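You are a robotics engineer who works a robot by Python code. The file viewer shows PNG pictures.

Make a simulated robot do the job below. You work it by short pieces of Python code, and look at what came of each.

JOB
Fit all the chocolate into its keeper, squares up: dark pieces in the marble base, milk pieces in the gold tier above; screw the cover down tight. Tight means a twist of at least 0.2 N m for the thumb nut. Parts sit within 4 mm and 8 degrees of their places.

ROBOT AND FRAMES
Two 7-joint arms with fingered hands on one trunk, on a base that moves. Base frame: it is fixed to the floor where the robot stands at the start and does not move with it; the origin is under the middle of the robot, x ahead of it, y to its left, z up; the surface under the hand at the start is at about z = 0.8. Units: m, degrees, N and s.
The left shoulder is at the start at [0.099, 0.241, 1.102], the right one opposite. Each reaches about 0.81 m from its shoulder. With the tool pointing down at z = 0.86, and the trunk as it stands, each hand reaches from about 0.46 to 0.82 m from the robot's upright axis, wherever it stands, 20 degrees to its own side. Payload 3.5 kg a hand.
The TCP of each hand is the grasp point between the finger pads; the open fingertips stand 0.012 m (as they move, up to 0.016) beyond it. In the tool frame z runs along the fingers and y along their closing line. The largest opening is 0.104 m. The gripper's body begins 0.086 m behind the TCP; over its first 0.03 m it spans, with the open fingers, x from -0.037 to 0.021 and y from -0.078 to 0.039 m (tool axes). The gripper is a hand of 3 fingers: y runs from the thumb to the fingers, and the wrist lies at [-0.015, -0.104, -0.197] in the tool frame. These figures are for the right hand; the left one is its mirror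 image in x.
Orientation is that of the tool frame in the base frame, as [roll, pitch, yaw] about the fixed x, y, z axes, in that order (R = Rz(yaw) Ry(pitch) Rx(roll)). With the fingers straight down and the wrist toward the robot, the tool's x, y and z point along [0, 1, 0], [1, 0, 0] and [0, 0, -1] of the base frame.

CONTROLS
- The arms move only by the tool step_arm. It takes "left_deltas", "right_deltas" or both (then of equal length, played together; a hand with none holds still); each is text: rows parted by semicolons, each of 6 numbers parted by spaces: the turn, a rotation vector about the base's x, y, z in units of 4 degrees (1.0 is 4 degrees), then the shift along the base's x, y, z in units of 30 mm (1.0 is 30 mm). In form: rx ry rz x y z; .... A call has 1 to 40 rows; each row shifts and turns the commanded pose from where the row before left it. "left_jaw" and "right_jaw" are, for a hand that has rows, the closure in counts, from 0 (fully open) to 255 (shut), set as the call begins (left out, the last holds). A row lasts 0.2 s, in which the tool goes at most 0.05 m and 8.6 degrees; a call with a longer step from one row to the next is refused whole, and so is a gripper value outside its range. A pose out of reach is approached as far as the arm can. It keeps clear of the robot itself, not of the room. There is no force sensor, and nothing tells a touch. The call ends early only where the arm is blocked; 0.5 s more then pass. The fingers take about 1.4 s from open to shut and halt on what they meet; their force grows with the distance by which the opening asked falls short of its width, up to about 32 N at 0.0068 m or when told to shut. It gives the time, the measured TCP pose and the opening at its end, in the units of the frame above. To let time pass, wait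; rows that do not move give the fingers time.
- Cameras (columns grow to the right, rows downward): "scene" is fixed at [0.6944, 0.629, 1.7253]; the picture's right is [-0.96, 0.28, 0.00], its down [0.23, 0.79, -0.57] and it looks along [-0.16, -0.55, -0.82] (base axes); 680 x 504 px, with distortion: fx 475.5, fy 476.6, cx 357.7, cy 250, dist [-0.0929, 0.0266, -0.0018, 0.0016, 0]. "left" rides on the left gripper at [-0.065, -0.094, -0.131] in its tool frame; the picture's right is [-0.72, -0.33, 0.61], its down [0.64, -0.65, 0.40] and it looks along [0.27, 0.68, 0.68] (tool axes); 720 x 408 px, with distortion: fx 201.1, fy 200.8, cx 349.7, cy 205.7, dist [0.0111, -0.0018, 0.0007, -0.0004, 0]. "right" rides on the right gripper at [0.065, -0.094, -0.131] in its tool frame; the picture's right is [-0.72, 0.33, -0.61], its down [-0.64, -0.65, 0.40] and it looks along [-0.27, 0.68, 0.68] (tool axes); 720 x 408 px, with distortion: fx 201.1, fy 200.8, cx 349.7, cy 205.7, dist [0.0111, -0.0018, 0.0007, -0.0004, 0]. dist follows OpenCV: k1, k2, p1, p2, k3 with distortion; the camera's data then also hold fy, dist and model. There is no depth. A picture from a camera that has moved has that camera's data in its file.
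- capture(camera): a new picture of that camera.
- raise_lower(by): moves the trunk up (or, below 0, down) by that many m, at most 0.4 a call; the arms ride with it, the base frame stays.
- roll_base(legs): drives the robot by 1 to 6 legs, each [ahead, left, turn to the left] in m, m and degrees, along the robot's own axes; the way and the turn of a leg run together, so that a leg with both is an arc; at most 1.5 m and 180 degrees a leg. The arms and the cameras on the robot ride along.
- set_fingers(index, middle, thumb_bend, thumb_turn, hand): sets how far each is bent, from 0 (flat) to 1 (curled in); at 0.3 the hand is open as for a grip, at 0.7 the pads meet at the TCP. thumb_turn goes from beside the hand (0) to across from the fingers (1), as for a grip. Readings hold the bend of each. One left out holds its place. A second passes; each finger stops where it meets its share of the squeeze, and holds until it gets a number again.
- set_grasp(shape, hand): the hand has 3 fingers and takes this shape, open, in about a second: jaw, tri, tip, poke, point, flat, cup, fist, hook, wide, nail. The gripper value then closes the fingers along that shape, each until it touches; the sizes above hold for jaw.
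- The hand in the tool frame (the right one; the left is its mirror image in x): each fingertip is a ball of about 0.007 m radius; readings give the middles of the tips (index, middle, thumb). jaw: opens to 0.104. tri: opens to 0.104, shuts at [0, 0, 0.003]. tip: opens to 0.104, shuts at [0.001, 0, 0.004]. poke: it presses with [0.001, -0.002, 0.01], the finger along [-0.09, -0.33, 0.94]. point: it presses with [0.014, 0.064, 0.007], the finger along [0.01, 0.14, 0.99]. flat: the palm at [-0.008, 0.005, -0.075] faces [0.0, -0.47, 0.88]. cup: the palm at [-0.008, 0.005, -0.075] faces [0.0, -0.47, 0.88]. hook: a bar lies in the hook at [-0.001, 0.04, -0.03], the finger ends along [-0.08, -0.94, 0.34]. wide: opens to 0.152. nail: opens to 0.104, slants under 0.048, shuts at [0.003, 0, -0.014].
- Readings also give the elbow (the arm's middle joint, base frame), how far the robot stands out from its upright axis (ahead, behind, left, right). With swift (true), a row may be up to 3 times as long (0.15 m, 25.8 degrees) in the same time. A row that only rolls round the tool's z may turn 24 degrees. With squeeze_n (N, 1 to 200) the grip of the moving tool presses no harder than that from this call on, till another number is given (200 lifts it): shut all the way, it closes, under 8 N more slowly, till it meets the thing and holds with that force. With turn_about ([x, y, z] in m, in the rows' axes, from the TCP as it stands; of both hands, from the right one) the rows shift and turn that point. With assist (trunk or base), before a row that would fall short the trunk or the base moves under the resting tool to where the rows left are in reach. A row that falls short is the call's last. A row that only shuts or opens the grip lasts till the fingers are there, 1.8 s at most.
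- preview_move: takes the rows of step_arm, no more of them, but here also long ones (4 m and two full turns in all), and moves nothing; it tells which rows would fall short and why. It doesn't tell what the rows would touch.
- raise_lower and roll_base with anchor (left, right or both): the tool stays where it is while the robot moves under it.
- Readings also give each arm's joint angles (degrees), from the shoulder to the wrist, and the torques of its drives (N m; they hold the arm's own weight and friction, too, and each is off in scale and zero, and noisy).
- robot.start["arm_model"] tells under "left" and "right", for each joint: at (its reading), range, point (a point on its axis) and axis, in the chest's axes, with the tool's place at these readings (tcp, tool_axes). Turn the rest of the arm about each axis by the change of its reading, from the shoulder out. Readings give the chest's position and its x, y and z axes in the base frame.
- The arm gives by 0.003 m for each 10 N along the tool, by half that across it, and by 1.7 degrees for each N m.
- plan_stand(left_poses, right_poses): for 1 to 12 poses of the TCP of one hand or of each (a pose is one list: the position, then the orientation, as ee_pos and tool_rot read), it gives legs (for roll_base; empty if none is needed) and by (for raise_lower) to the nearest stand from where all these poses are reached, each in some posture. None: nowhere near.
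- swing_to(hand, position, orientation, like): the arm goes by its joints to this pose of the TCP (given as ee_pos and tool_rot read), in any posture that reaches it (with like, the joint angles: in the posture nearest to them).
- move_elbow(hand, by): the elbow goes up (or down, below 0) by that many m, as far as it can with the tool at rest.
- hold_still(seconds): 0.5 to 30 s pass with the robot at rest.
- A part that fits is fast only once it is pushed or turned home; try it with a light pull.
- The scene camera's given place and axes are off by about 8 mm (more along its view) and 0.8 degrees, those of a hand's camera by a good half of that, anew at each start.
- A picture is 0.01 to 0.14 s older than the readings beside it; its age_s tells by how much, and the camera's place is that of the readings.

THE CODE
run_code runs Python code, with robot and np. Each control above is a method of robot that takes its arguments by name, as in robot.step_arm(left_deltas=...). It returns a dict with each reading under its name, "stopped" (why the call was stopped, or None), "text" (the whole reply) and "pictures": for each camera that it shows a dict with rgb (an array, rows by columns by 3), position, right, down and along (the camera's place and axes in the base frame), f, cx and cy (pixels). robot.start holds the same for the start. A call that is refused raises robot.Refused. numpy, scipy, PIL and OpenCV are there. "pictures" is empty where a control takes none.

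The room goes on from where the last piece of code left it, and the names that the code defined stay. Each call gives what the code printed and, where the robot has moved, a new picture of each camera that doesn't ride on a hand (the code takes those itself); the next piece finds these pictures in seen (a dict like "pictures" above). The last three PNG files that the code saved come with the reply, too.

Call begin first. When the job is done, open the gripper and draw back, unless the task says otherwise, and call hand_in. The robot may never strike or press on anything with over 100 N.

Request:
begin()

```text
The code runs in /workdir/runs/start0.
clock: 0.0
left_ee_pos: [0.3899, 0.3055, 1.056]
left_tool_rot: [-180.0, 0.1, 90.0]
left_width: 0.1036
left_shape: jaw
left_bend: [0.3, 0.3, 0.3, 0.97]
left_fingertips: [[-0.0057, 0.0582, 0.003], [0.0116, 0.0586, 0.0041], [-0.0001, -0.0585, 0.0016]]
left_joint angles: [72.0, 66.4, -10.8, 139.9, 85.2, -114.9, 55.7]
left_joint torques: [7.75, 4.1, 3.73, -1.52, -0.31, 0.66, 0.05]
left_elbow: [0.2227, 0.5158, 1.0609]
right_ee_pos: [0.515, -0.05, 1.1268]
right_tool_rot: [-180.0, 0.1, 90.1]
right_width: 0.1034
right_shape: jaw
right_bend: [0.3, 0.3, 0.3, 0.97]
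right_fingertips: [[0.0067, 0.059, 0.0035], [-0.0107, 0.059, 0.0038], [-0.0001, -0.0596, 0.0021]]
right_joint angles: [113.6, 16.0, -58.7, 99.2, 66.5, -115.2, 70.8]
right_joint torques: [12.14, 1.04, 6.43, -1.3, -0.53, 0.09, 0.07]
right_elbow: [0.3877, -0.2981, 1.1744]
trunk travel left (down, up): [-0.2, 0.554]
robot x, y, heading: [-0.0016, 0.0021, 0.1]
stands out: [0.591, 0.24, 0.591, 0.368]
chest position: [0.0801, -0.0004, 1.1078]
chest axes: [[0.9752, 0.0, -0.2213], [0.0, 1.0, 0.0], [0.2213, 0.0, 0.9752]]
at 0 s; pictures: scene
```

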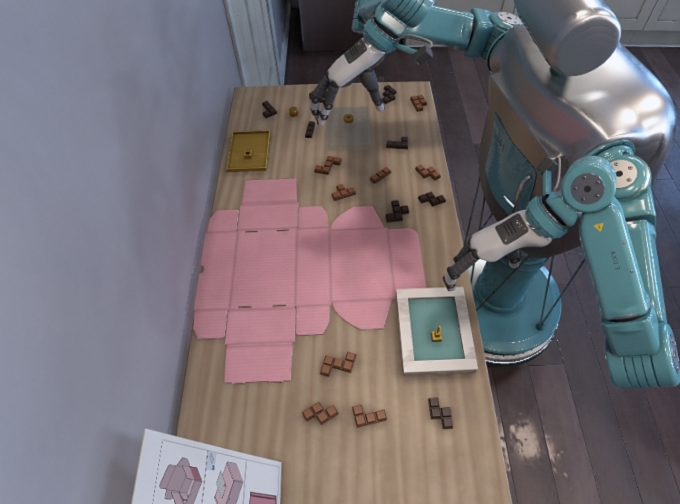

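```python
from PIL import Image
import cv2
print(robot.start.keys())
print(robot.start['arm_model'])
def save(rgb,name,scale=1,crop=None):
    im=Image.fromarray(np.asarray(rgb).astype(np.uint8))
    if crop: im=im.crop(crop)
    if scale!=1: im=im.resize((int(im.width*scale),int(im.height*scale)),Image.BICUBIC)
    im.save(name)
p=robot.start['pictures']['scene']
print({k:v for k,v in p.items() if k!='rgb'})
save(p['rgb'],'s0.png',3,(180,60,520,460))
l=robot.capture(camera='left'); r=robot.capture(camera='right')
print(l['text'])
print({k:v for k,v in l['pictures']['left'].items() if k!='rgb'})
save(l['pictures']['left']['rgb'],'l0.png',2)
save(r['pictures']['right']['rgb'],'r0.png',2)
```

```text
dict_keys(['stopped', 'text', 'clock', 'left_ee_pos', 'left_tool_rot', 'left_width', 'left_shape', 'left_bend', 'left_fingertips', 'left_joint angles', 'left_joint torques', 'left_elbow', 'right_ee_pos', 'right_tool_rot', 'right_width', 'right_shape', 'right_bend', 'right_fingertips', 'right_joint angles', 'right_joint torques', 'right_elbow', 'trunk travel left (down, up)', 'robot x, y, heading', 'stands out', 'chest position', 'chest axes', 'pictures', 'arm_model'])
{'left': {'at': [71.98, 66.42, -10.75, 139.92, 85.21, -114.86, 55.67], 'range': [[-66.0, 170.0], [-23.0, 147.0], [-147.0, 147.0], [2.0, 144.0], [-164.0, 164.0], [-115.0, 115.0], [-172.0, 172.0]], 'point': [[0.02, 0.1735, 0.0], [0.02, 0.2405, 0.0], [0.0544, 0.3234, -0.0112], [0.1482, 0.5148, -0.012], [0.1663, 0.4633, 0.0641], [0.168, 0.3215, 0.1894], [0.21, 0.3215, 0.1539]], 'axis': [[0.0, -1.0, 0.0], [0.3093, 0.0, 0.951], [-0.3805, -0.9165, 0.1237], [0.7985, -0.3931, -0.4559], [-0.0093, 0.7493, -0.6622], [-0.5331, -0.564, -0.6307], [-0.7637, 0.0, 0.6456]], 'slides': [False, False, False, False, False, False, False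], 'tcp': [0.3135, 0.3064, 0.0202], 'tool_axes': [[0.0, 1.0, 0.0], [0.9752, 0.0, 0.2214], [0.2214, 0.0, -0.9752]]}, 'right': {'at': [113.58, 16.03, -58.71, 99.22, 66.5, -115.16, 70.79], 'range': [[-66.0, 170.0], [-23.0, 147.0], [-147.0, 147.0], [2.0, 144.0], [-164.0, 164.0], [-115.0, 115.0], [-172.0, 172.0]], 'point': [[0.02, -0.1735, 0.0], [0.02, -0.2405, 0.0], [0.0997, -0.2655, 0.0348], [0.2859, -0.3002, 0.1323], [0.2991, -0.2281, 0.1905], [0.274, -0.0663, 0.2855], [0.316, -0.0663, 0.25]], 'axis': [[0.0, -1.0, 0.0], [0.4, 0.0, -0.9165], [0.8809, -0.2761, 0.3844], [-0.4732, -0.4992, 0.7258], [-0.1327, 0.8549, 0.5015], [0.61, -0.3284, 0.7212], [0.7635, 0.0, -0.6458]], 'slides': [False, False, False, False, False, False, False], 'tcp': [0.4195, -0.0512, 0.1162], 'tool_axes': [[-0.0005, 1.0, -0.0006], [0.9752, 0.0006, 0.2211], [0.2211, -0.0005, -0.9752]]}}
{'position': array([0.6944, 0.629 , 1.7253]), 'right': array([-0.961 ,  0.2764,  0.    ]), 'down': array([ 0.2268,  0.7886, -0.5715]), 'along': array([-0.158 , -0.5492, -0.8206]), 'f': 475.5, 'cx': 357.7, 'cy': 250.0, 'fy': 476.6, 'dist': array([-0.0929,  0.0266, -0.0018,  0.0016,  0.    ]), 'model': 'radial', 'age_s': 0.045}
taken
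{'position': array([0.2955, 0.2432, 1.1891]), 'right': array([-0.3253, -0.719 , -0.6142]), 'down': array([-0.653 ,  0.6406, -0.404 ]), 'along': array([ 0.6839,  0.2696, -0.6779]), 'f': 201.1, 'cx': 349.7, 'cy': 205.7, 'fy': 200.8, 'dist': array([ 0.0111, -0.0018,  0.0007, -0.0004,  0.    ]), 'model': 'radial', 'age_s': 0.021}
at 0 s; pictures: s0.png, l0.png, r0.png
```

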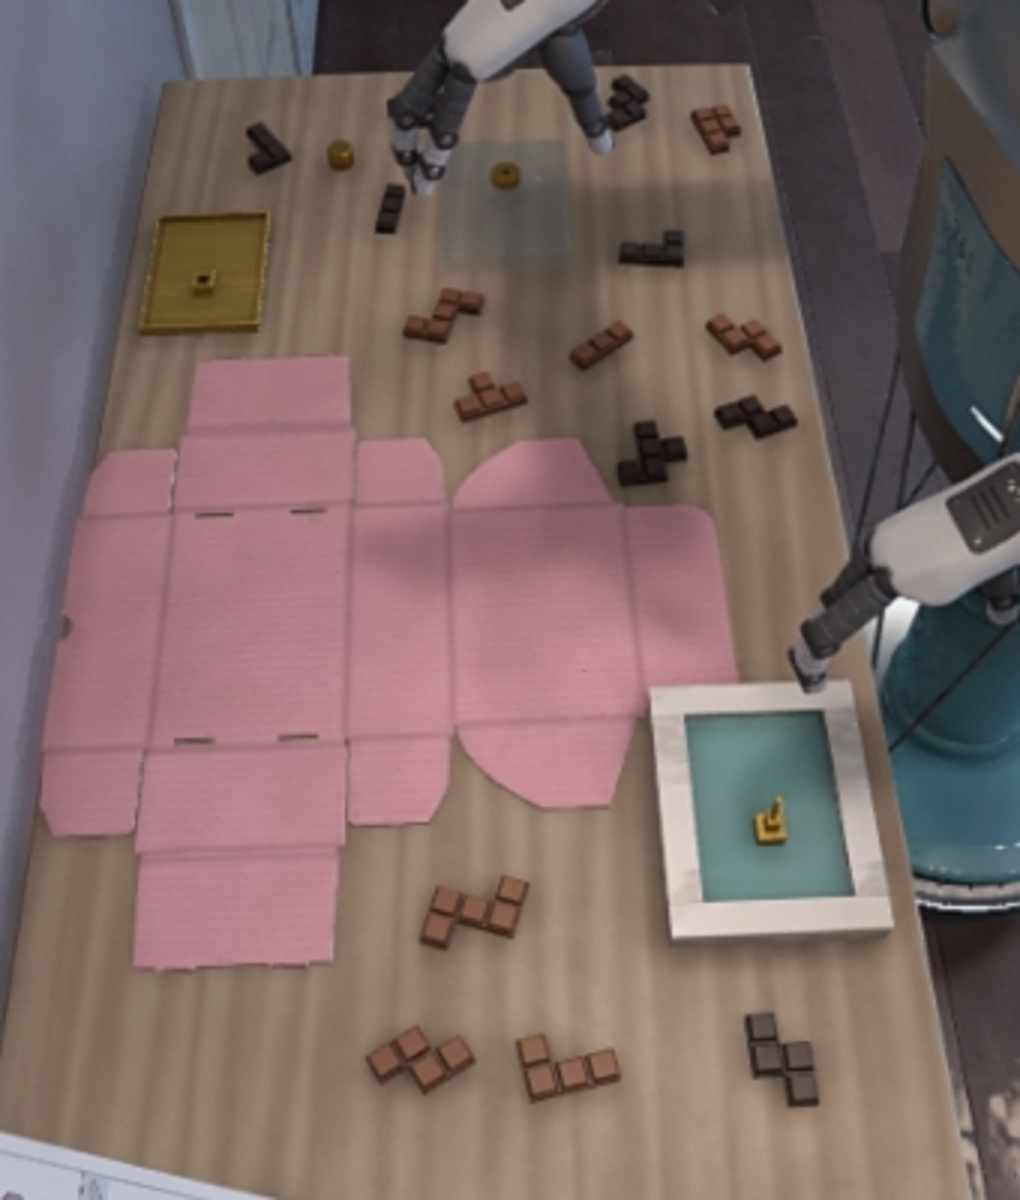

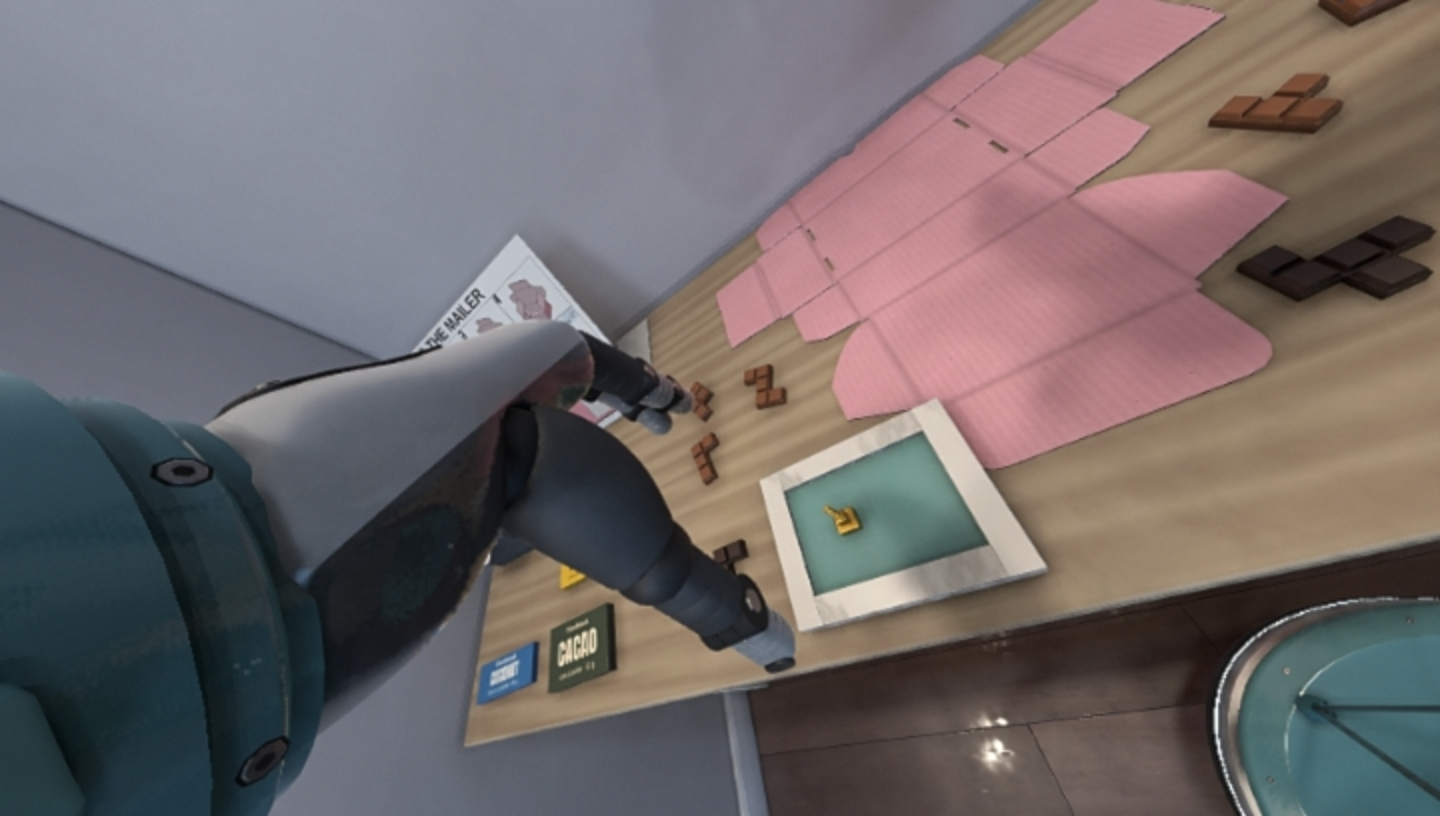

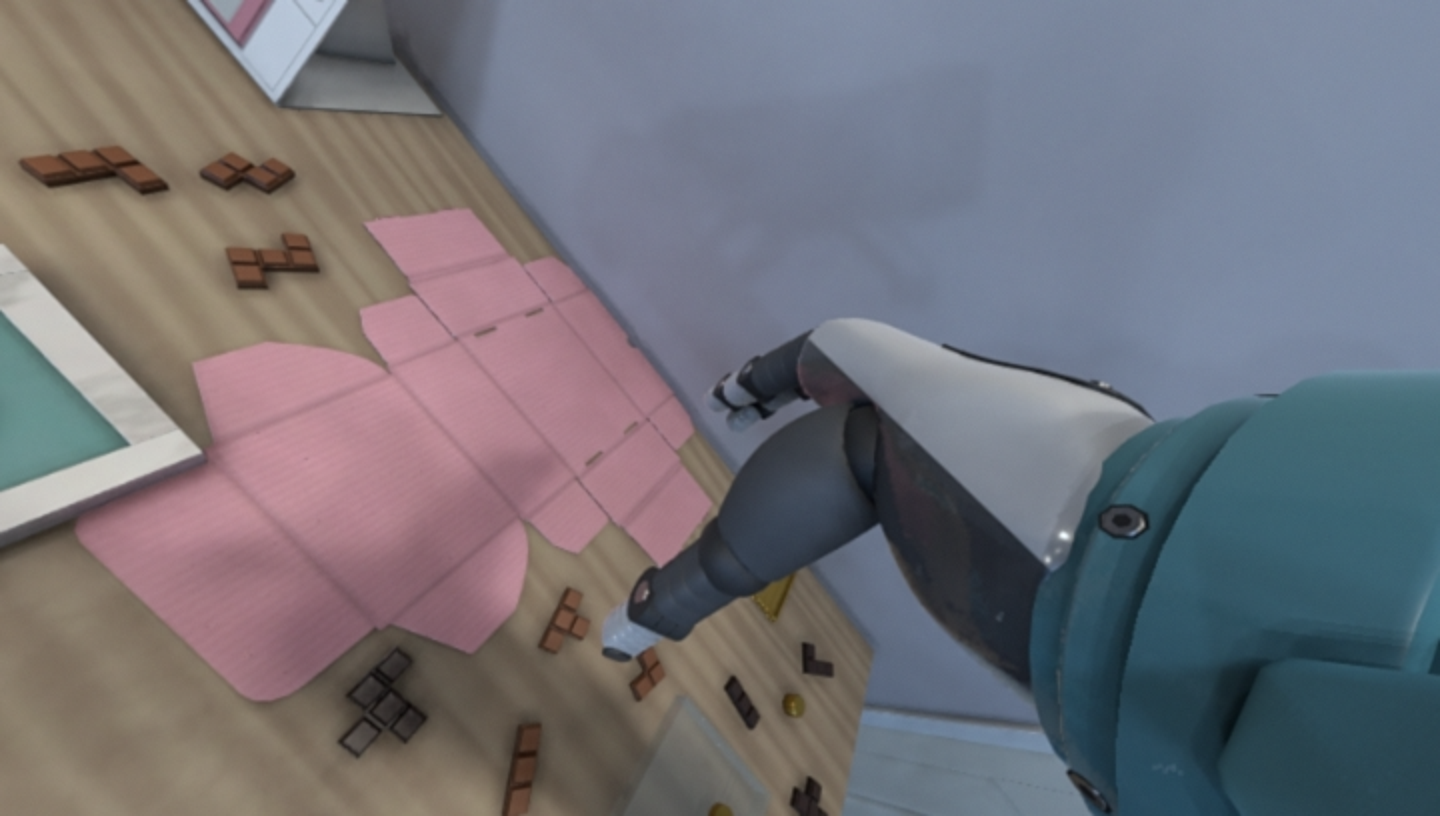

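```python
from scipy.spatial.transform import Rotation as Rot
def camR(p): return np.array([p['right'],p['down'],p['along']],float)
def Kof(p): return np.array([[p['f'],0,p['cx']],[0,p.get('fy',p['f']),p['cy']],[0,0,1.]])
def proj(p,P):
    P=np.asarray(P,float); sh=P.shape[:-1]
    Q=(P.reshape(-1,3)-p['position'])@camR(p).T
    x=Q[:,0]/Q[:,2]; y=Q[:,1]/Q[:,2]
    k1,k2,p1,p2,k3=p['dist']; r2=x*x+y*y
    rad=1+k1*r2+k2*r2*r2+k3*r2**3
    xd=x*rad+2*p1*x*y+p2*(r2+2*x*x); yd=y*rad+p1*(r2+2*y*y)+2*p2*x*y
    uv=np.stack([p['f']*xd+p['cx'],p['fy']*yd+p['cy']],-1)
    uv[(Q[:,2]<=0)|(r2>6)]=-1e4
    return uv.reshape(sh+(2,))
def ray(p,uv):
    uv=np.asarray(uv,float).reshape(-1,1,2)
    n=cv2.undistortPointsIter(uv,Kof(p),np.asarray(p['dist'],float),None,None,(3,50,1e-10)).reshape(-1,2)
    d=np.c_[n,np.ones(len(n))]@np.linalg.inv(camR(p)).T
    return d/np.linalg.norm(d,axis=1,keepdims=True)
def onplane(p,uv,z):
    d=ray(p,uv); t=(z-p['position'][2])/d[:,2]
    return p['position']+d*t[:,None]
def ortho(p,x0,x1,y0,y1,z,res=0.001,grid=0.05,name=None,gamma=1.0):
    # image up = +x, image left = +y
    xs=np.arange(x1,x0,-res); ys=np.arange(y1,y0,-res)
    X,Y=np.meshgrid(xs,ys,indexing='ij')
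    uv=proj(p,np.stack([X,Y,np.full_like(X,z)],-1)).astype(np.float32)
    im=cv2.remap(np.asarray(p['rgb']).astype(np.uint8),uv[...,0],uv[...,1],cv2.INTER_CUBIC)
    if gamma!=1: im=(255*(im/255.)**gamma).astype(np.uint8)
    im=np.ascontiguousarray(im)
    if grid:
        for x in np.arange(np.ceil(x0/grid-1e-6)*grid,x1,grid):
            r=int(round((x1-x)/res)); cv2.line(im,(0,r),(8,r),(255,255,0),1); cv2.putText(im,'%.2f'%x,(10,r+4),0,0.4,(255,255,0),1)
            for y in np.arange(np.ceil(y0/grid-1e-6)*grid,y1,grid):
                c=int(round((y1-y)/res)); cv2.drawMarker(im,(c,r),(0,255,255),cv2.MARKER_CROSS,5,1)
        for y in np.arange(np.ceil(y0/grid-1e-6)*grid,y1,grid):
            c=int(round((y1-y)/res)); cv2.line(im,(c,0),(c,8),(255,255,0),1); cv2.putText(im,'%.2f'%y,(c-16,20),0,0.4,(255,255,0),1)
    if name: Image.fromarray(im).save(name)
    return im
S0=robot.start['pictures']['scene']; L0=l['pictures']['left']; R0=r['pictures']['right']
ortho(S0,0.25,0.9,-0.7,0.7,0.8,0.001,name='o_s.png',gamma=0.8)
ortho(L0,0.25,0.9,-0.7,0.7,0.8,0.001,name='o_l.png',gamma=0.8)
_=ortho(R0,0.25,0.9,-0.7,0.7,0.8,0.001,name='o_r.png',gamma=0.8)
```

```text
at 0 s; pictures: o_s.png, o_l.png, o_r.png
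```

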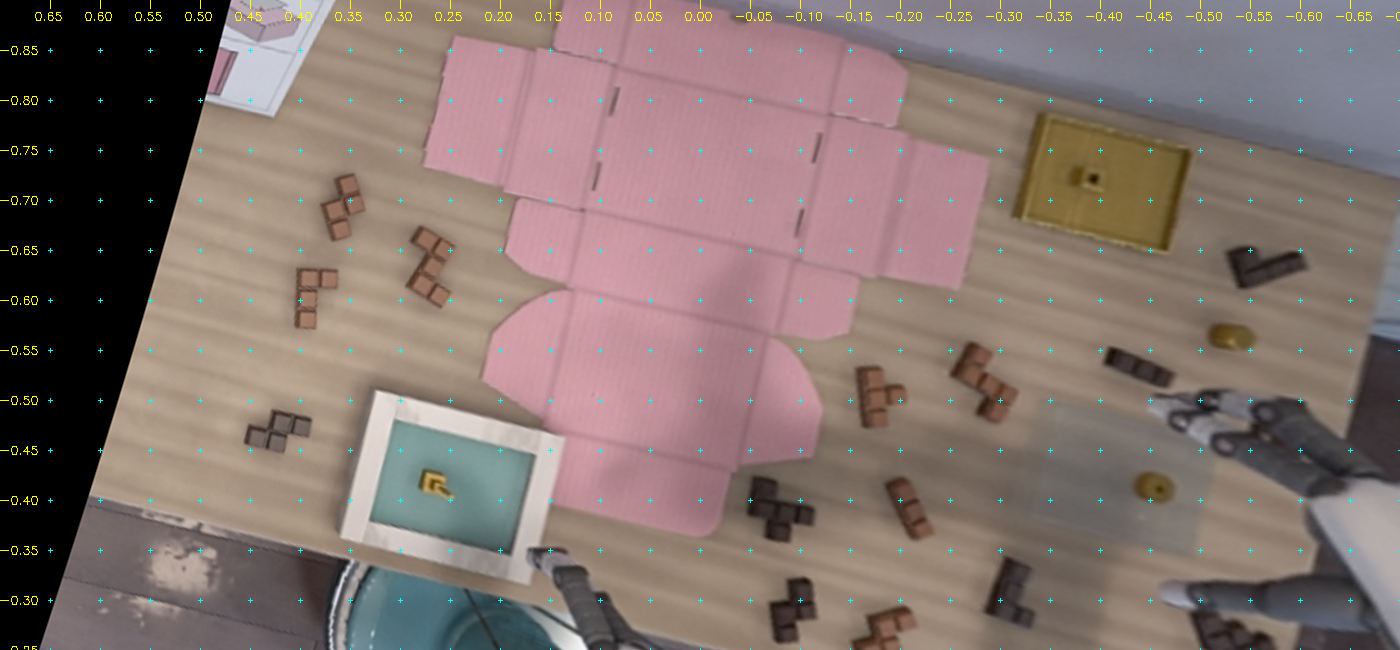

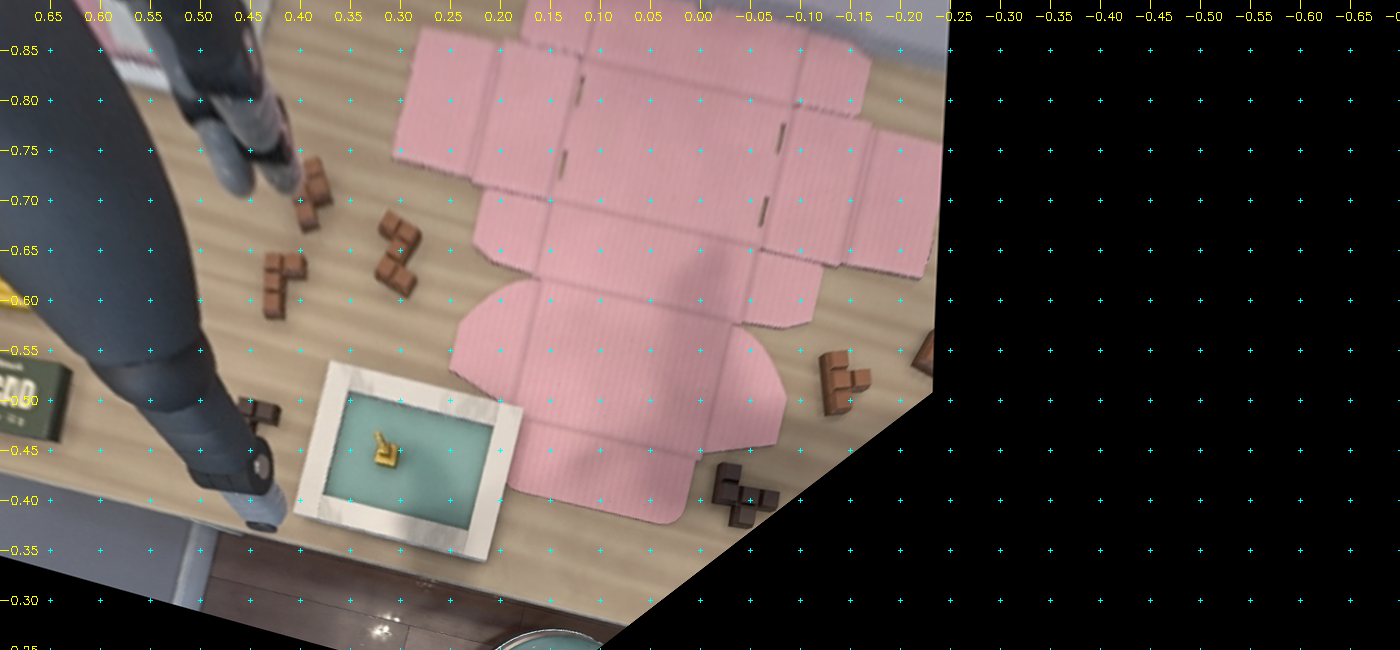

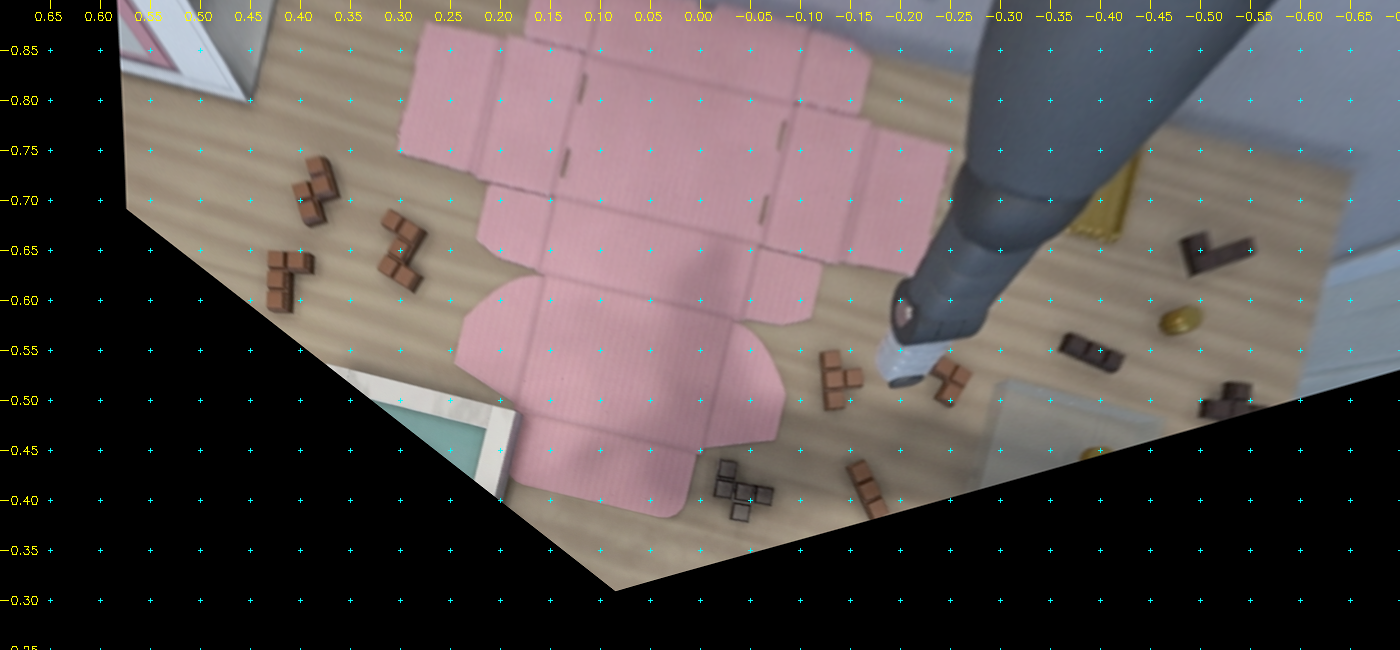

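```python
import time, os
print(os.cpu_count())
print([m for m in dir(robot) if not m.startswith('_')])
print(l.keys())
r=robot.hold_still(seconds=0.5)
print(r['text'])
print(robot.preview_move(right_deltas='0 0 0 0 -8 -3')['text'])
try:
    import torch; print('torch')
except Exception as e: print(e)
import scipy; print(scipy.__version__, cv2.__version__, np.__version__)
```

```text
2
['Refused', 'start']
dict_keys(['stopped', 'text', 'taken', 'pictures'])
clock: 0.5
left_ee_pos: [0.3899, 0.3055, 1.056]
left_tool_rot: [-180.0, 0.1, 90.0]
left_width: 0.1036
left_shape: jaw
left_bend: [0.3, 0.3, 0.3, 0.97]
left_fingertips: [[-0.0057, 0.0582, 0.003], [0.0116, 0.0586, 0.0041], [-0.0001, -0.0585, 0.0016]]
left_joint angles: [72.0, 66.4, -10.7, 139.9, 85.2, -114.9, 55.7]
left_joint torques: [7.53, 4.46, 3.84, -1.57, -0.31, 0.67, 0.06]
left_elbow: [0.2227, 0.5158, 1.0609]
right_ee_pos: [0.515, -0.0501, 1.1269]
right_tool_rot: [-180.0, 0.1, 90.1]
right_width: 0.1034
right_shape: jaw
right_bend: [0.3, 0.3, 0.3, 0.97]
right_fingertips: [[0.0067, 0.059, 0.0035], [-0.0107, 0.059, 0.0038], [-0.0001, -0.0596, 0.0021]]
right_joint angles: [113.6, 16.0, -58.7, 99.2, 66.5, -115.2, 70.8]
right_joint torques: [12.06, 0.66, 6.25, -1.09, -0.54, 0.07, 0.05]
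right_elbow: [0.3877, -0.2981, 1.1744]
trunk travel left (down, up): [-0.2, 0.554]
robot x, y, heading: [-0.0016, 0.0021, 0.1]
stands out: [0.591, 0.24, 0.591, 0.368]
chest position: [0.0801, -0.0004, 1.1078]
chest axes: [[0.9752, 0.0, -0.2213], [0.0, 1.0, 0.0], [0.2213, 0.0, 0.9752]]
every row is in reach
right fingertips at the last pose, as now bent (base frame): [[0.572, -0.285, 1.034], [0.573, -0.302, 1.033], [0.455, -0.291, 1.035]]
No module named 'torch'
1.16.1 4.12.0 2.3.5
at 1 s; pictures: scene
```

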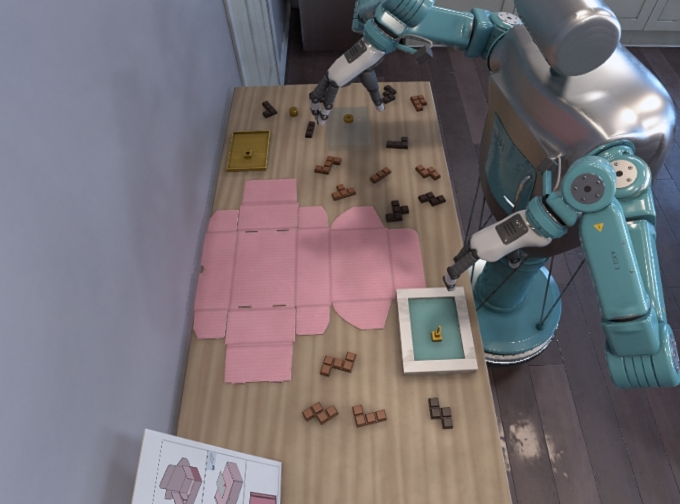

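```python
import pickle
st=dict(r)
def upd(r):
    global st
    for k,v in r.items():
        if k not in('pictures',): st[k]=v
    if r.get('stopped'): print('STOPPED:',r['stopped'])
    return r
def pose(h): return np.array(st[h+'_ee_pos'],float), Rot.from_euler('xyz',st[h+'_tool_rot'],degrees=True).as_matrix()
def Rdown(yaw=0,lean=0,side=0):
    # yaw: heading of tool y (thumb->fingers) ; lean>0: fingers point forward (wrist lower/back); side: about tool y
    R0=np.array([[0,1,0],[1,0,0],[0,0,-1.]]).T
    return Rot.from_euler('z',yaw,degrees=True).as_matrix()@Rot.from_euler('y',-lean,degrees=True).as_matrix()@Rot.from_euler('x',side,degrees=True).as_matrix()@R0
def eul(R): return Rot.from_matrix(R).as_euler('xyz',degrees=True)
def mkrows(dp,drv,step=0.03,astep=6,n=None):
    if n is None: n=int(max(1,np.ceil(np.linalg.norm(dp)/step-1e-9),np.ceil(np.linalg.norm(drv)/astep-1e-9)))
    row=np.r_[np.array(drv)/n/4,np.array(dp)/n/0.03]
    return [row]*n
def fmt(rows): return '; '.join(' '.join('%.5f'%x for x in r) for r in rows)
def rowsto(h,p,R=None,step=0.03,astep=6,frm=None):
    p0,R0=frm if frm is not None else pose(h)
    if R is None: R=R0
    if p is None: p=p0
    drv=Rot.from_matrix(R@R0.T).as_rotvec(degrees=True)
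    return mkrows(np.array(p)-p0,drv,step,astep)
def play(h,rows,**kw):
    out=None
    for i in range(0,len(rows),40):
        out=upd(robot.step_arm(**{h+'_deltas':fmt(rows[i:i+40])},**kw))
        if out['stopped']: break
    return out
def move(h,p,R=None,step=0.03,astep=6,verbose=True,**kw):
    p0,R0=pose(h)
    if R is None: R=R0
    if p is None: p=p0
    out=play(h,rowsto(h,p,R,step,astep),**kw)
    p1,R1=pose(h)
    e=p1-np.array(p); ea=Rot.from_matrix(R1@R.T).as_rotvec(degrees=True)
    if verbose or np.linalg.norm(e)>0.003: print(h,'at',p1,'err mm',np.round(e*1e3,1),'deg',np.round(ea,2))
    return out
def prev(h,p,R=None,step=0.05,astep=8):
    rows=rowsto(h,p,R,step,astep)
    return robot.preview_move(**{h+'_deltas':fmt(rows[:40])})['text']
PICS=[]
def cap(h,tag=''):
    c=robot.capture(camera=h)['pictures'][h]
    c=dict(c); c['cam']=h; c['tag']=tag; c['id']=len(PICS)
    if h!='scene':
        c['tcp'],c['R']=pose(h); c['tips']=np.array(st[h+'_fingertips']); c['base']=list(st['robot x, y, heading']); c['q']=list(st[h+'_joint angles'])
    PICS.append(c); return c
np.set_printoptions(suppress=True,precision=4,linewidth=150)
print(eul(Rdown()))
cR=cap('right'); cL=cap('left')
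for c in (cR,cL):
    print(c['R'].T@(c['position']-c['tcp']), camR(c)@c['R'])
print(prev('right',[0.45,-0.45,1.05],Rdown(-20)))
o=move('right',[0.45,-0.45,1.05],Rdown(-20))
print(o['text'])
c=cap('right'); save(c['rgb'],'a.png',2)
_=ortho(c,0.1,0.85,-0.7,0.3,0.8,0.001,name='b.png',gamma=0.8)
```

```text
[180.   0.  90.]
[ 0.0641 -0.0941 -0.1305] [[-0.7203  0.3268 -0.6118]
 [-0.6404 -0.6525  0.4052]
 [-0.2668  0.6836  0.6794]]
[-0.0625 -0.0944 -0.133 ] [[-0.7178 -0.3253  0.6156]
 [ 0.6414 -0.6529  0.4029]
 [ 0.2708  0.684   0.6773]]
every row is in reach
right fingertips at the last pose, as now bent (base frame): [[0.506, -0.465, 1.047], [0.501, -0.481, 1.046], [0.394, -0.431, 1.048]]
right at [ 0.452  -0.4528  1.0515] err mm [ 2.  -2.8  1.5] deg [-0.06  0.13  0.1 ]
clock: 3.8
left_ee_pos: [0.39, 0.3056, 1.0559]
left_tool_rot: [-180.0, 0.1, 90.0]
left_width: 0.1036
left_shape: jaw
left_bend: [0.3, 0.3, 0.3, 0.97]
left_fingertips: [[-0.0057, 0.0582, 0.003], [0.0116, 0.0586, 0.0041], [-0.0001, -0.0585, 0.0016]]
left_joint angles: [72.2, 66.5, -10.8, 139.9, 85.3, -114.8, 55.7]
left_joint torques: [8.25, 4.21, 3.76, -1.75, -0.37, 0.53, 0.04]
left_elbow: [0.2227, 0.5158, 1.0609]
right_ee_pos: [0.452, -0.4528, 1.0515]
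right_tool_rot: [-179.9, 0.1, 70.1]
right_width: 0.1034
right_shape: jaw
right_bend: [0.3, 0.3, 0.3, 0.97]
right_fingertips: [[0.0067, 0.059, 0.0035], [-0.0107, 0.059, 0.0038], [-0.0001, -0.0596, 0.0021]]
right_joint angles: [118.0, 89.5, -74.2, 118.9, 77.3, -92.1, 45.7]
right_joint torques: [5.09, -1.67, 6.75, -1.01, -0.46, 0.22, 0.05]
right_elbow: [0.1273, -0.5408, 1.1168]
right joints allow a turn about the tool's z of: [40.0, -120.0]
trunk travel left (down, up): [-0.2, 0.554]
robot x, y, heading: [-0.0016, 0.0021, 0.1]
stands out: [0.521, 0.24, 0.591, 0.604]
chest position: [0.0803, -0.0003, 1.1075]
chest axes: [[0.9751, 0.0, -0.2218], [0.0, 1.0, -0.0001], [0.2218, 0.0001, 0.9751]]
at 4 s; pictures: scene, a.png, b.png
```

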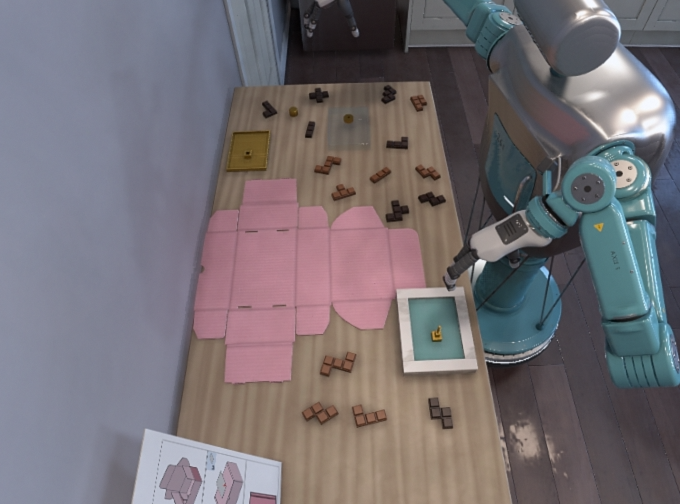

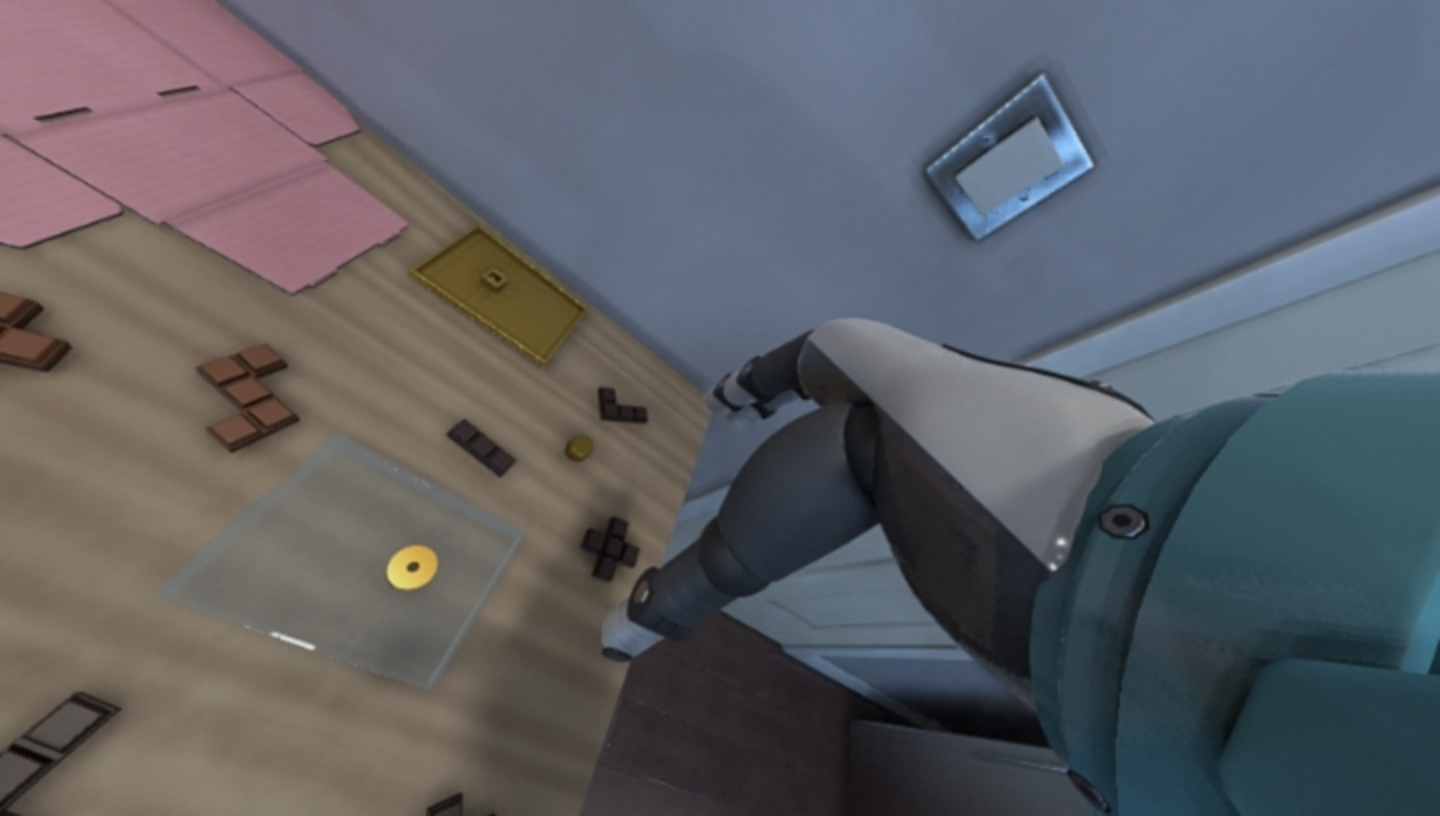

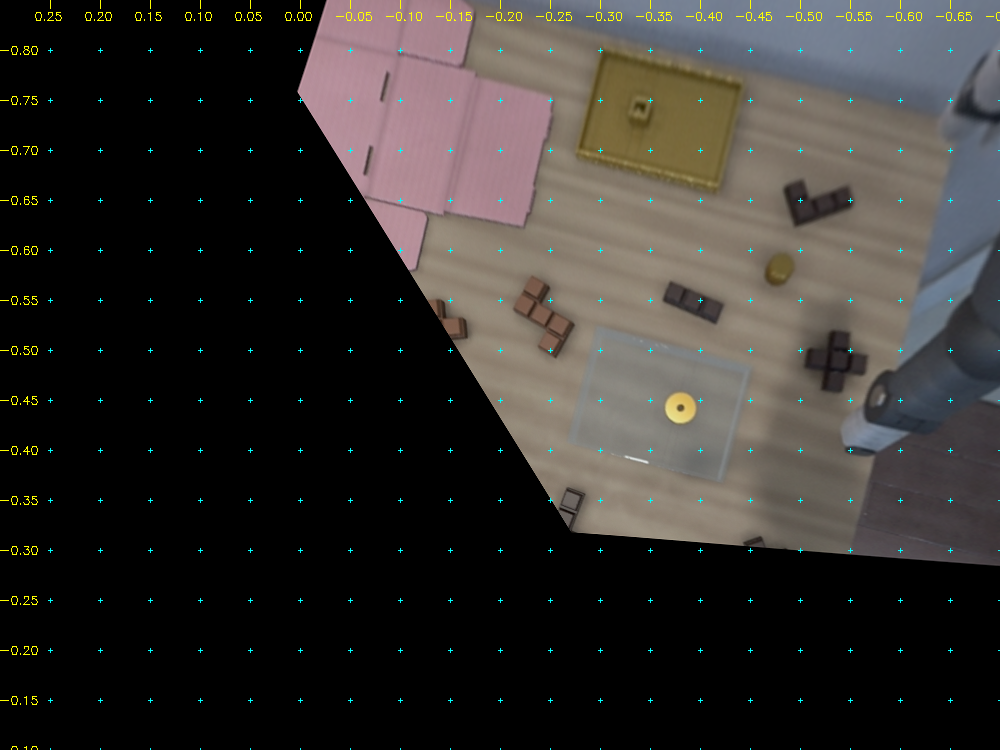

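```python
for p_,yw in [([0.33,-0.55,1.03],-30),([0.36,-0.35,1.05],-10)]:
    t=prev('right',p_,Rdown(yw)); print(t)
    if 'every row' in t:
        move('right',p_,Rdown(yw)); c=cap('right')
        print(c['R'].T@(c['position']-c['tcp']), Rot.from_matrix(camR(c)@c['R']).as_rotvec(degrees=True))
for c in PICS: print(c['cam'],c['R'].T@(c['position']-c['tcp']), Rot.from_matrix(camR(c)@c['R']).as_rotvec(degrees=True))
ims=[ortho(c,0.1,0.7,-0.7,0.1,0.8,0.001,gamma=0.8) for c in PICS[-2:]]
Image.fromarray(np.hstack(ims)).save('a.png')
_=ortho(S0,-1.2,0.6,-2.0,1.0,0.0,0.003,grid=0.25,name='b.png',gamma=0.7)
```

```text
every row is in reach
right fingertips at the last pose, as now bent (base frame): [[0.381, -0.573, 1.025], [0.374, -0.588, 1.024], [0.277, -0.519, 1.026]]
right at [ 0.3284 -0.5468  1.0272] err mm [-1.6  3.2 -2.8] deg [ 0.37 -0.56 -0.3 ]
[ 0.0655 -0.0927 -0.132 ] [  39.0106  -47.7483 -134.3376]
every row is in reach
right fingertips at the last pose, as now bent (base frame): [[0.418, -0.356, 1.048], [0.416, -0.373, 1.047], [0.302, -0.342, 1.049]]
right at [ 0.3577 -0.3516  1.053 ] err mm [-2.3 -1.6  3. ] deg [-0.31  0.56  0.2 ]
[ 0.0656 -0.0934 -0.1311] [  38.9818  -48.0289 -134.3412]
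right [ 0.0641 -0.0941 -0.1305] [  38.6927  -47.9507 -134.4115]
left [-0.0625 -0.0944 -0.133 ] [ 39.0587  47.8967 134.3174]
right [ 0.0666 -0.0959 -0.131 ] [  38.9529  -48.1456 -134.3761]
right [ 0.0655 -0.0927 -0.132 ] [  39.0106  -47.7483 -134.3376]
right [ 0.0656 -0.0934 -0.1311] [  38.9818  -48.0289 -134.3412]
at 7 s; pictures: scene, a.png, b.png
```

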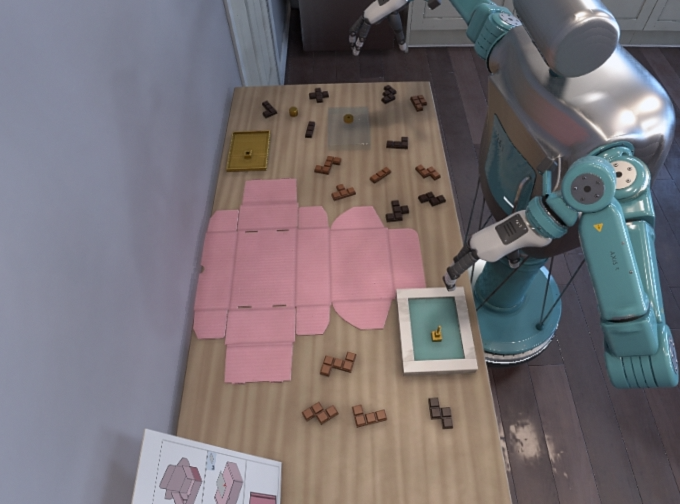

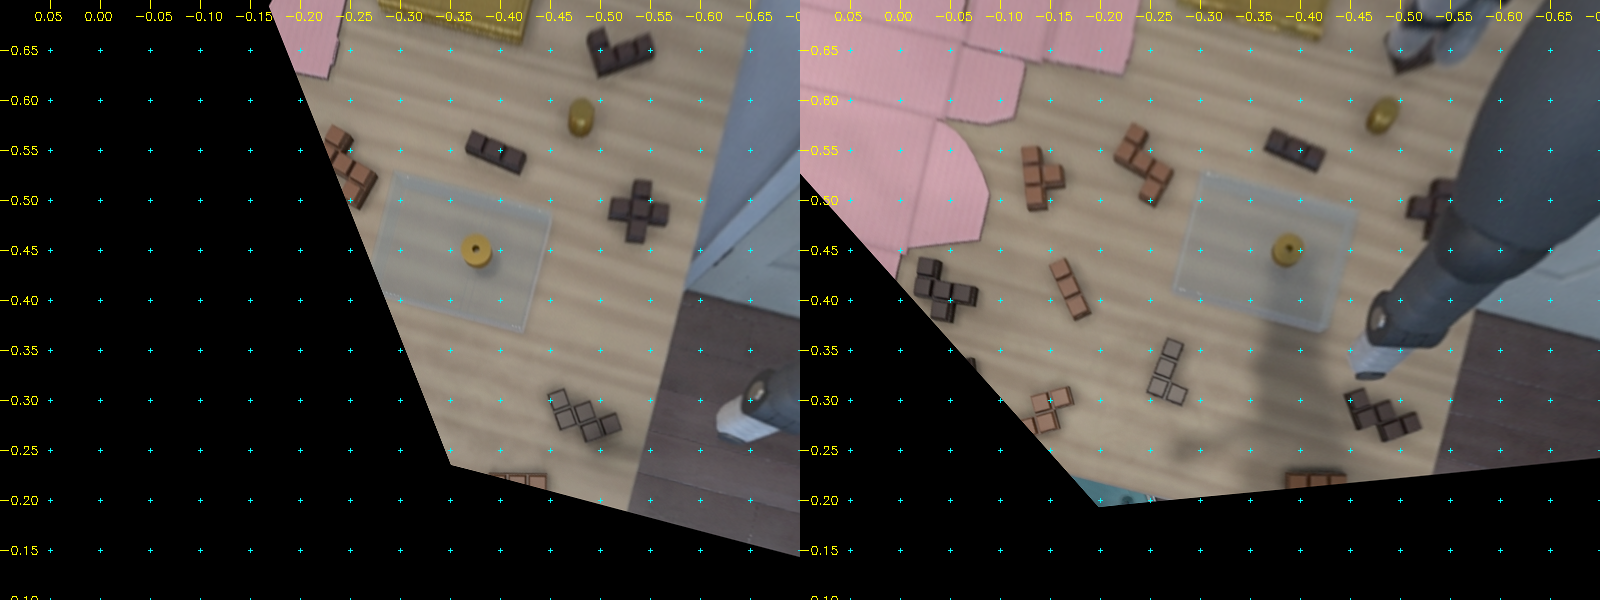

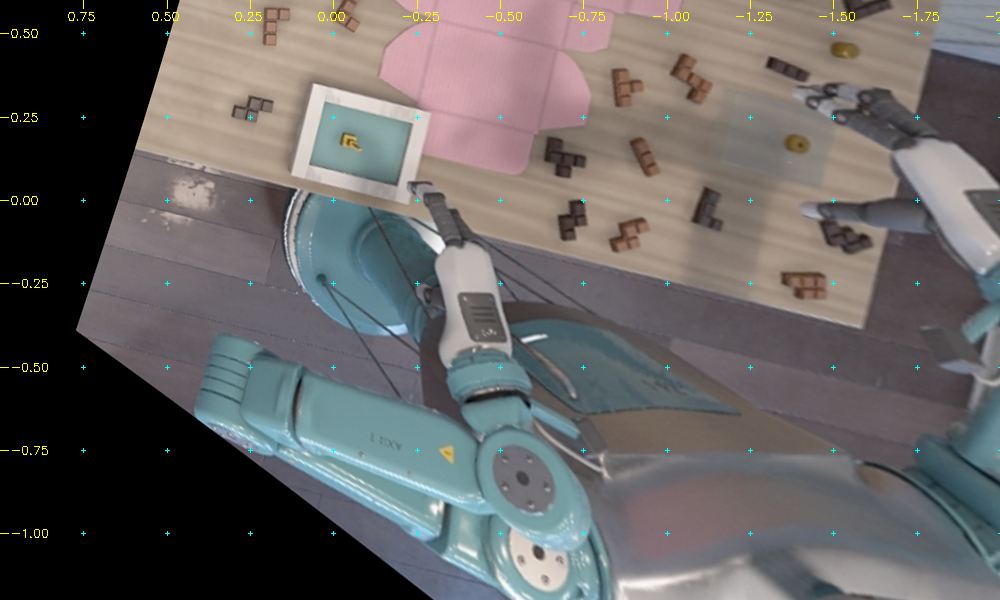

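```python
c0=cap('right'); 
tot=np.zeros(3)
for d in [(0.02,0,0),(0.02,0,0),(0,0.02,0),(0,0.02,0),(0,0,0.02),(0.002,0,0),(0.002,0,0),(-0.002,0,0),(-0.002,0,0),(-0.04,-0.04,-0.02)]:
    play('right',mkrows(np.array(d),np.zeros(3))); tot+=d
    c=cap('right')
    print(d,'cam',np.round((c['position']-c0['position']-tot)*1e3,1),np.round(Rot.from_matrix(camR(c).T@camR(c0)).as_rotvec(degrees=True),2),'ee',np.round((c['tcp']-c0['tcp']-tot)*1e3,1),np.round(Rot.from_matrix(c['R']@c0['R'].T).as_rotvec(degrees=True),2), st['robot x, y, heading'])
```

```text
(0.02, 0, 0) cam [ 1.3  0.1 -1.3] [0.12 0.1  0.03] ee [ 1.4  0.2 -1.5] [0. 0. 0.] [-0.0016, 0.0021, 0.1]
(0.02, 0, 0) cam [-0.  -0.9 -0.6] [-0.03 -0.2  -0.03] ee [ 0.1  0.8 -0.4] [-0.05 -0.3   0.  ] [-0.0016, 0.0021, 0.1]
(0, 0.02, 0) cam [-1.2 -0.7 -0.4] [-0.04 -0.17  0.01] ee [-1.1  0.1 -0.1] [-0.05 -0.3  -0.1 ] [-0.0016, 0.0021, 0.1]
(0, 0.02, 0) cam [-0.1  0.1 -3.4] [-0.03 -0.26 -0.1 ] ee [-1.5  0.1 -2.4] [-0.07 -0.39 -0.1 ] [-0.0016, 0.0021, 0.1]
(0, 0, 0.02) cam [-0.   0.4 -2.4] [ 0.05 -0.2  -0.04] ee [-0.  -0.3 -1.6] [-0.05 -0.3   0.  ] [-0.0016, 0.0021, 0.1]
(0.002, 0, 0) cam [ 0.9 -0.3 -2. ] [ 0.05 -0.24 -0.15] ee [ 0.4 -1.1 -2.6] [-0.05 -0.3  -0.1 ] [-0.0016, 0.0021, 0.1]
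(0.002, 0, 0) cam [-0.6  1.  -3.9] [-0.04 -0.11 -0.08] ee [ 1.  -0.1 -2.8] [-0.05 -0.3  -0.1 ] [-0.0016, 0.0021, 0.1]
(-0.002, 0, 0) cam [-0.2  1.  -2.6] [-0.07 -0.18 -0.05] ee [ 1.1  1.5 -2.7] [-0.05 -0.3  -0.1 ] [-0.0016, 0.0021, 0.1]
(-0.002, 0, 0) cam [-0.   0.1 -3.1] [-0.03 -0.33 -0.04] ee [ 1.2 -0.3 -2.7] [-0.07 -0.39 -0.1 ] [-0.0016, 0.0021, 0.1]
(-0.04, -0.04, -0.02) cam [-0.6  0.7 -2.2] [ 0.05 -0.42 -0.04] ee [ 0.8  1.5 -3.8] [-0.09 -0.49  0.  ] [-0.0015, 0.0021, 0.1]
at 13 s; pictures: scene
```

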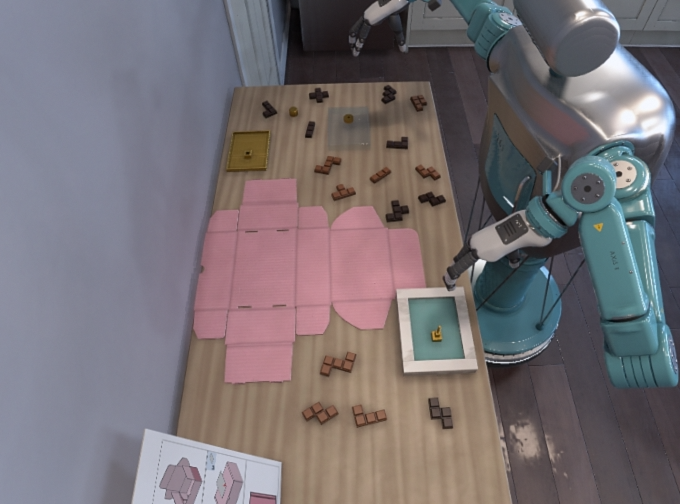

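```python
o=upd(robot.roll_base(legs=[[-0.17,0.03,0],[0,0,-12.5]]))
print(o['text'])
c=cap('right'); c2=cap('left')
ims=[ortho(c,0.1,0.7,-0.7,0.1,0.8,0.001,gamma=0.8),ortho(c2,0.1,0.7,-0.3,0.5,0.8,0.001,gamma=0.8)]
Image.fromarray(np.hstack(ims[::-1])).save('a.png')
```

```text
clock: 15.8
left_ee_pos: [0.2778, 0.2427, 1.0565]
left_tool_rot: [-179.9, 0.0, 77.1]
left_width: 0.1036
left_shape: jaw
left_bend: [0.3, 0.3, 0.3, 0.97]
left_fingertips: [[-0.0057, 0.0582, 0.003], [0.0116, 0.0586, 0.0041], [-0.0001, -0.0585, 0.0016]]
left_joint angles: [72.4, 66.2, -10.7, 139.8, 85.4, -115.3, 55.7]
left_joint torques: [6.99, 4.43, 4.17, -1.26, -0.3, 0.75, 0.06]
left_elbow: [0.1633, 0.4804, 1.061]
right_ee_pos: [0.1009, -0.3932, 1.05]
right_tool_rot: [-180.0, 0.4, 67.2]
right_width: 0.1034
right_shape: jaw
right_bend: [0.3, 0.3, 0.3, 0.97]
right_fingertips: [[0.0067, 0.059, 0.0035], [-0.0107, 0.059, 0.0038], [-0.0001, -0.0596, 0.0021]]
right_joint angles: [119.0, 93.1, -63.3, 143.4, 91.9, -97.8, 58.0]
right_joint torques: [2.63, -2.41, 5.21, -2.85, -0.54, 0.07, 0.11]
right_elbow: [-0.1892, -0.5244, 1.1168]
trunk travel left (down, up): [-0.199, 0.555]
robot x, y, heading: [-0.1713, 0.0279, -12.8]
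stands out: [0.466, 0.24, 0.59, 0.609]
chest position: [-0.0928, 0.0123, 1.1051]
chest axes: [[0.9501, -0.2183, -0.2227], [0.2239, 0.9746, -0.0002], [0.2171, -0.0496, 0.9749]]
at 16 s; pictures: scene, a.png
```

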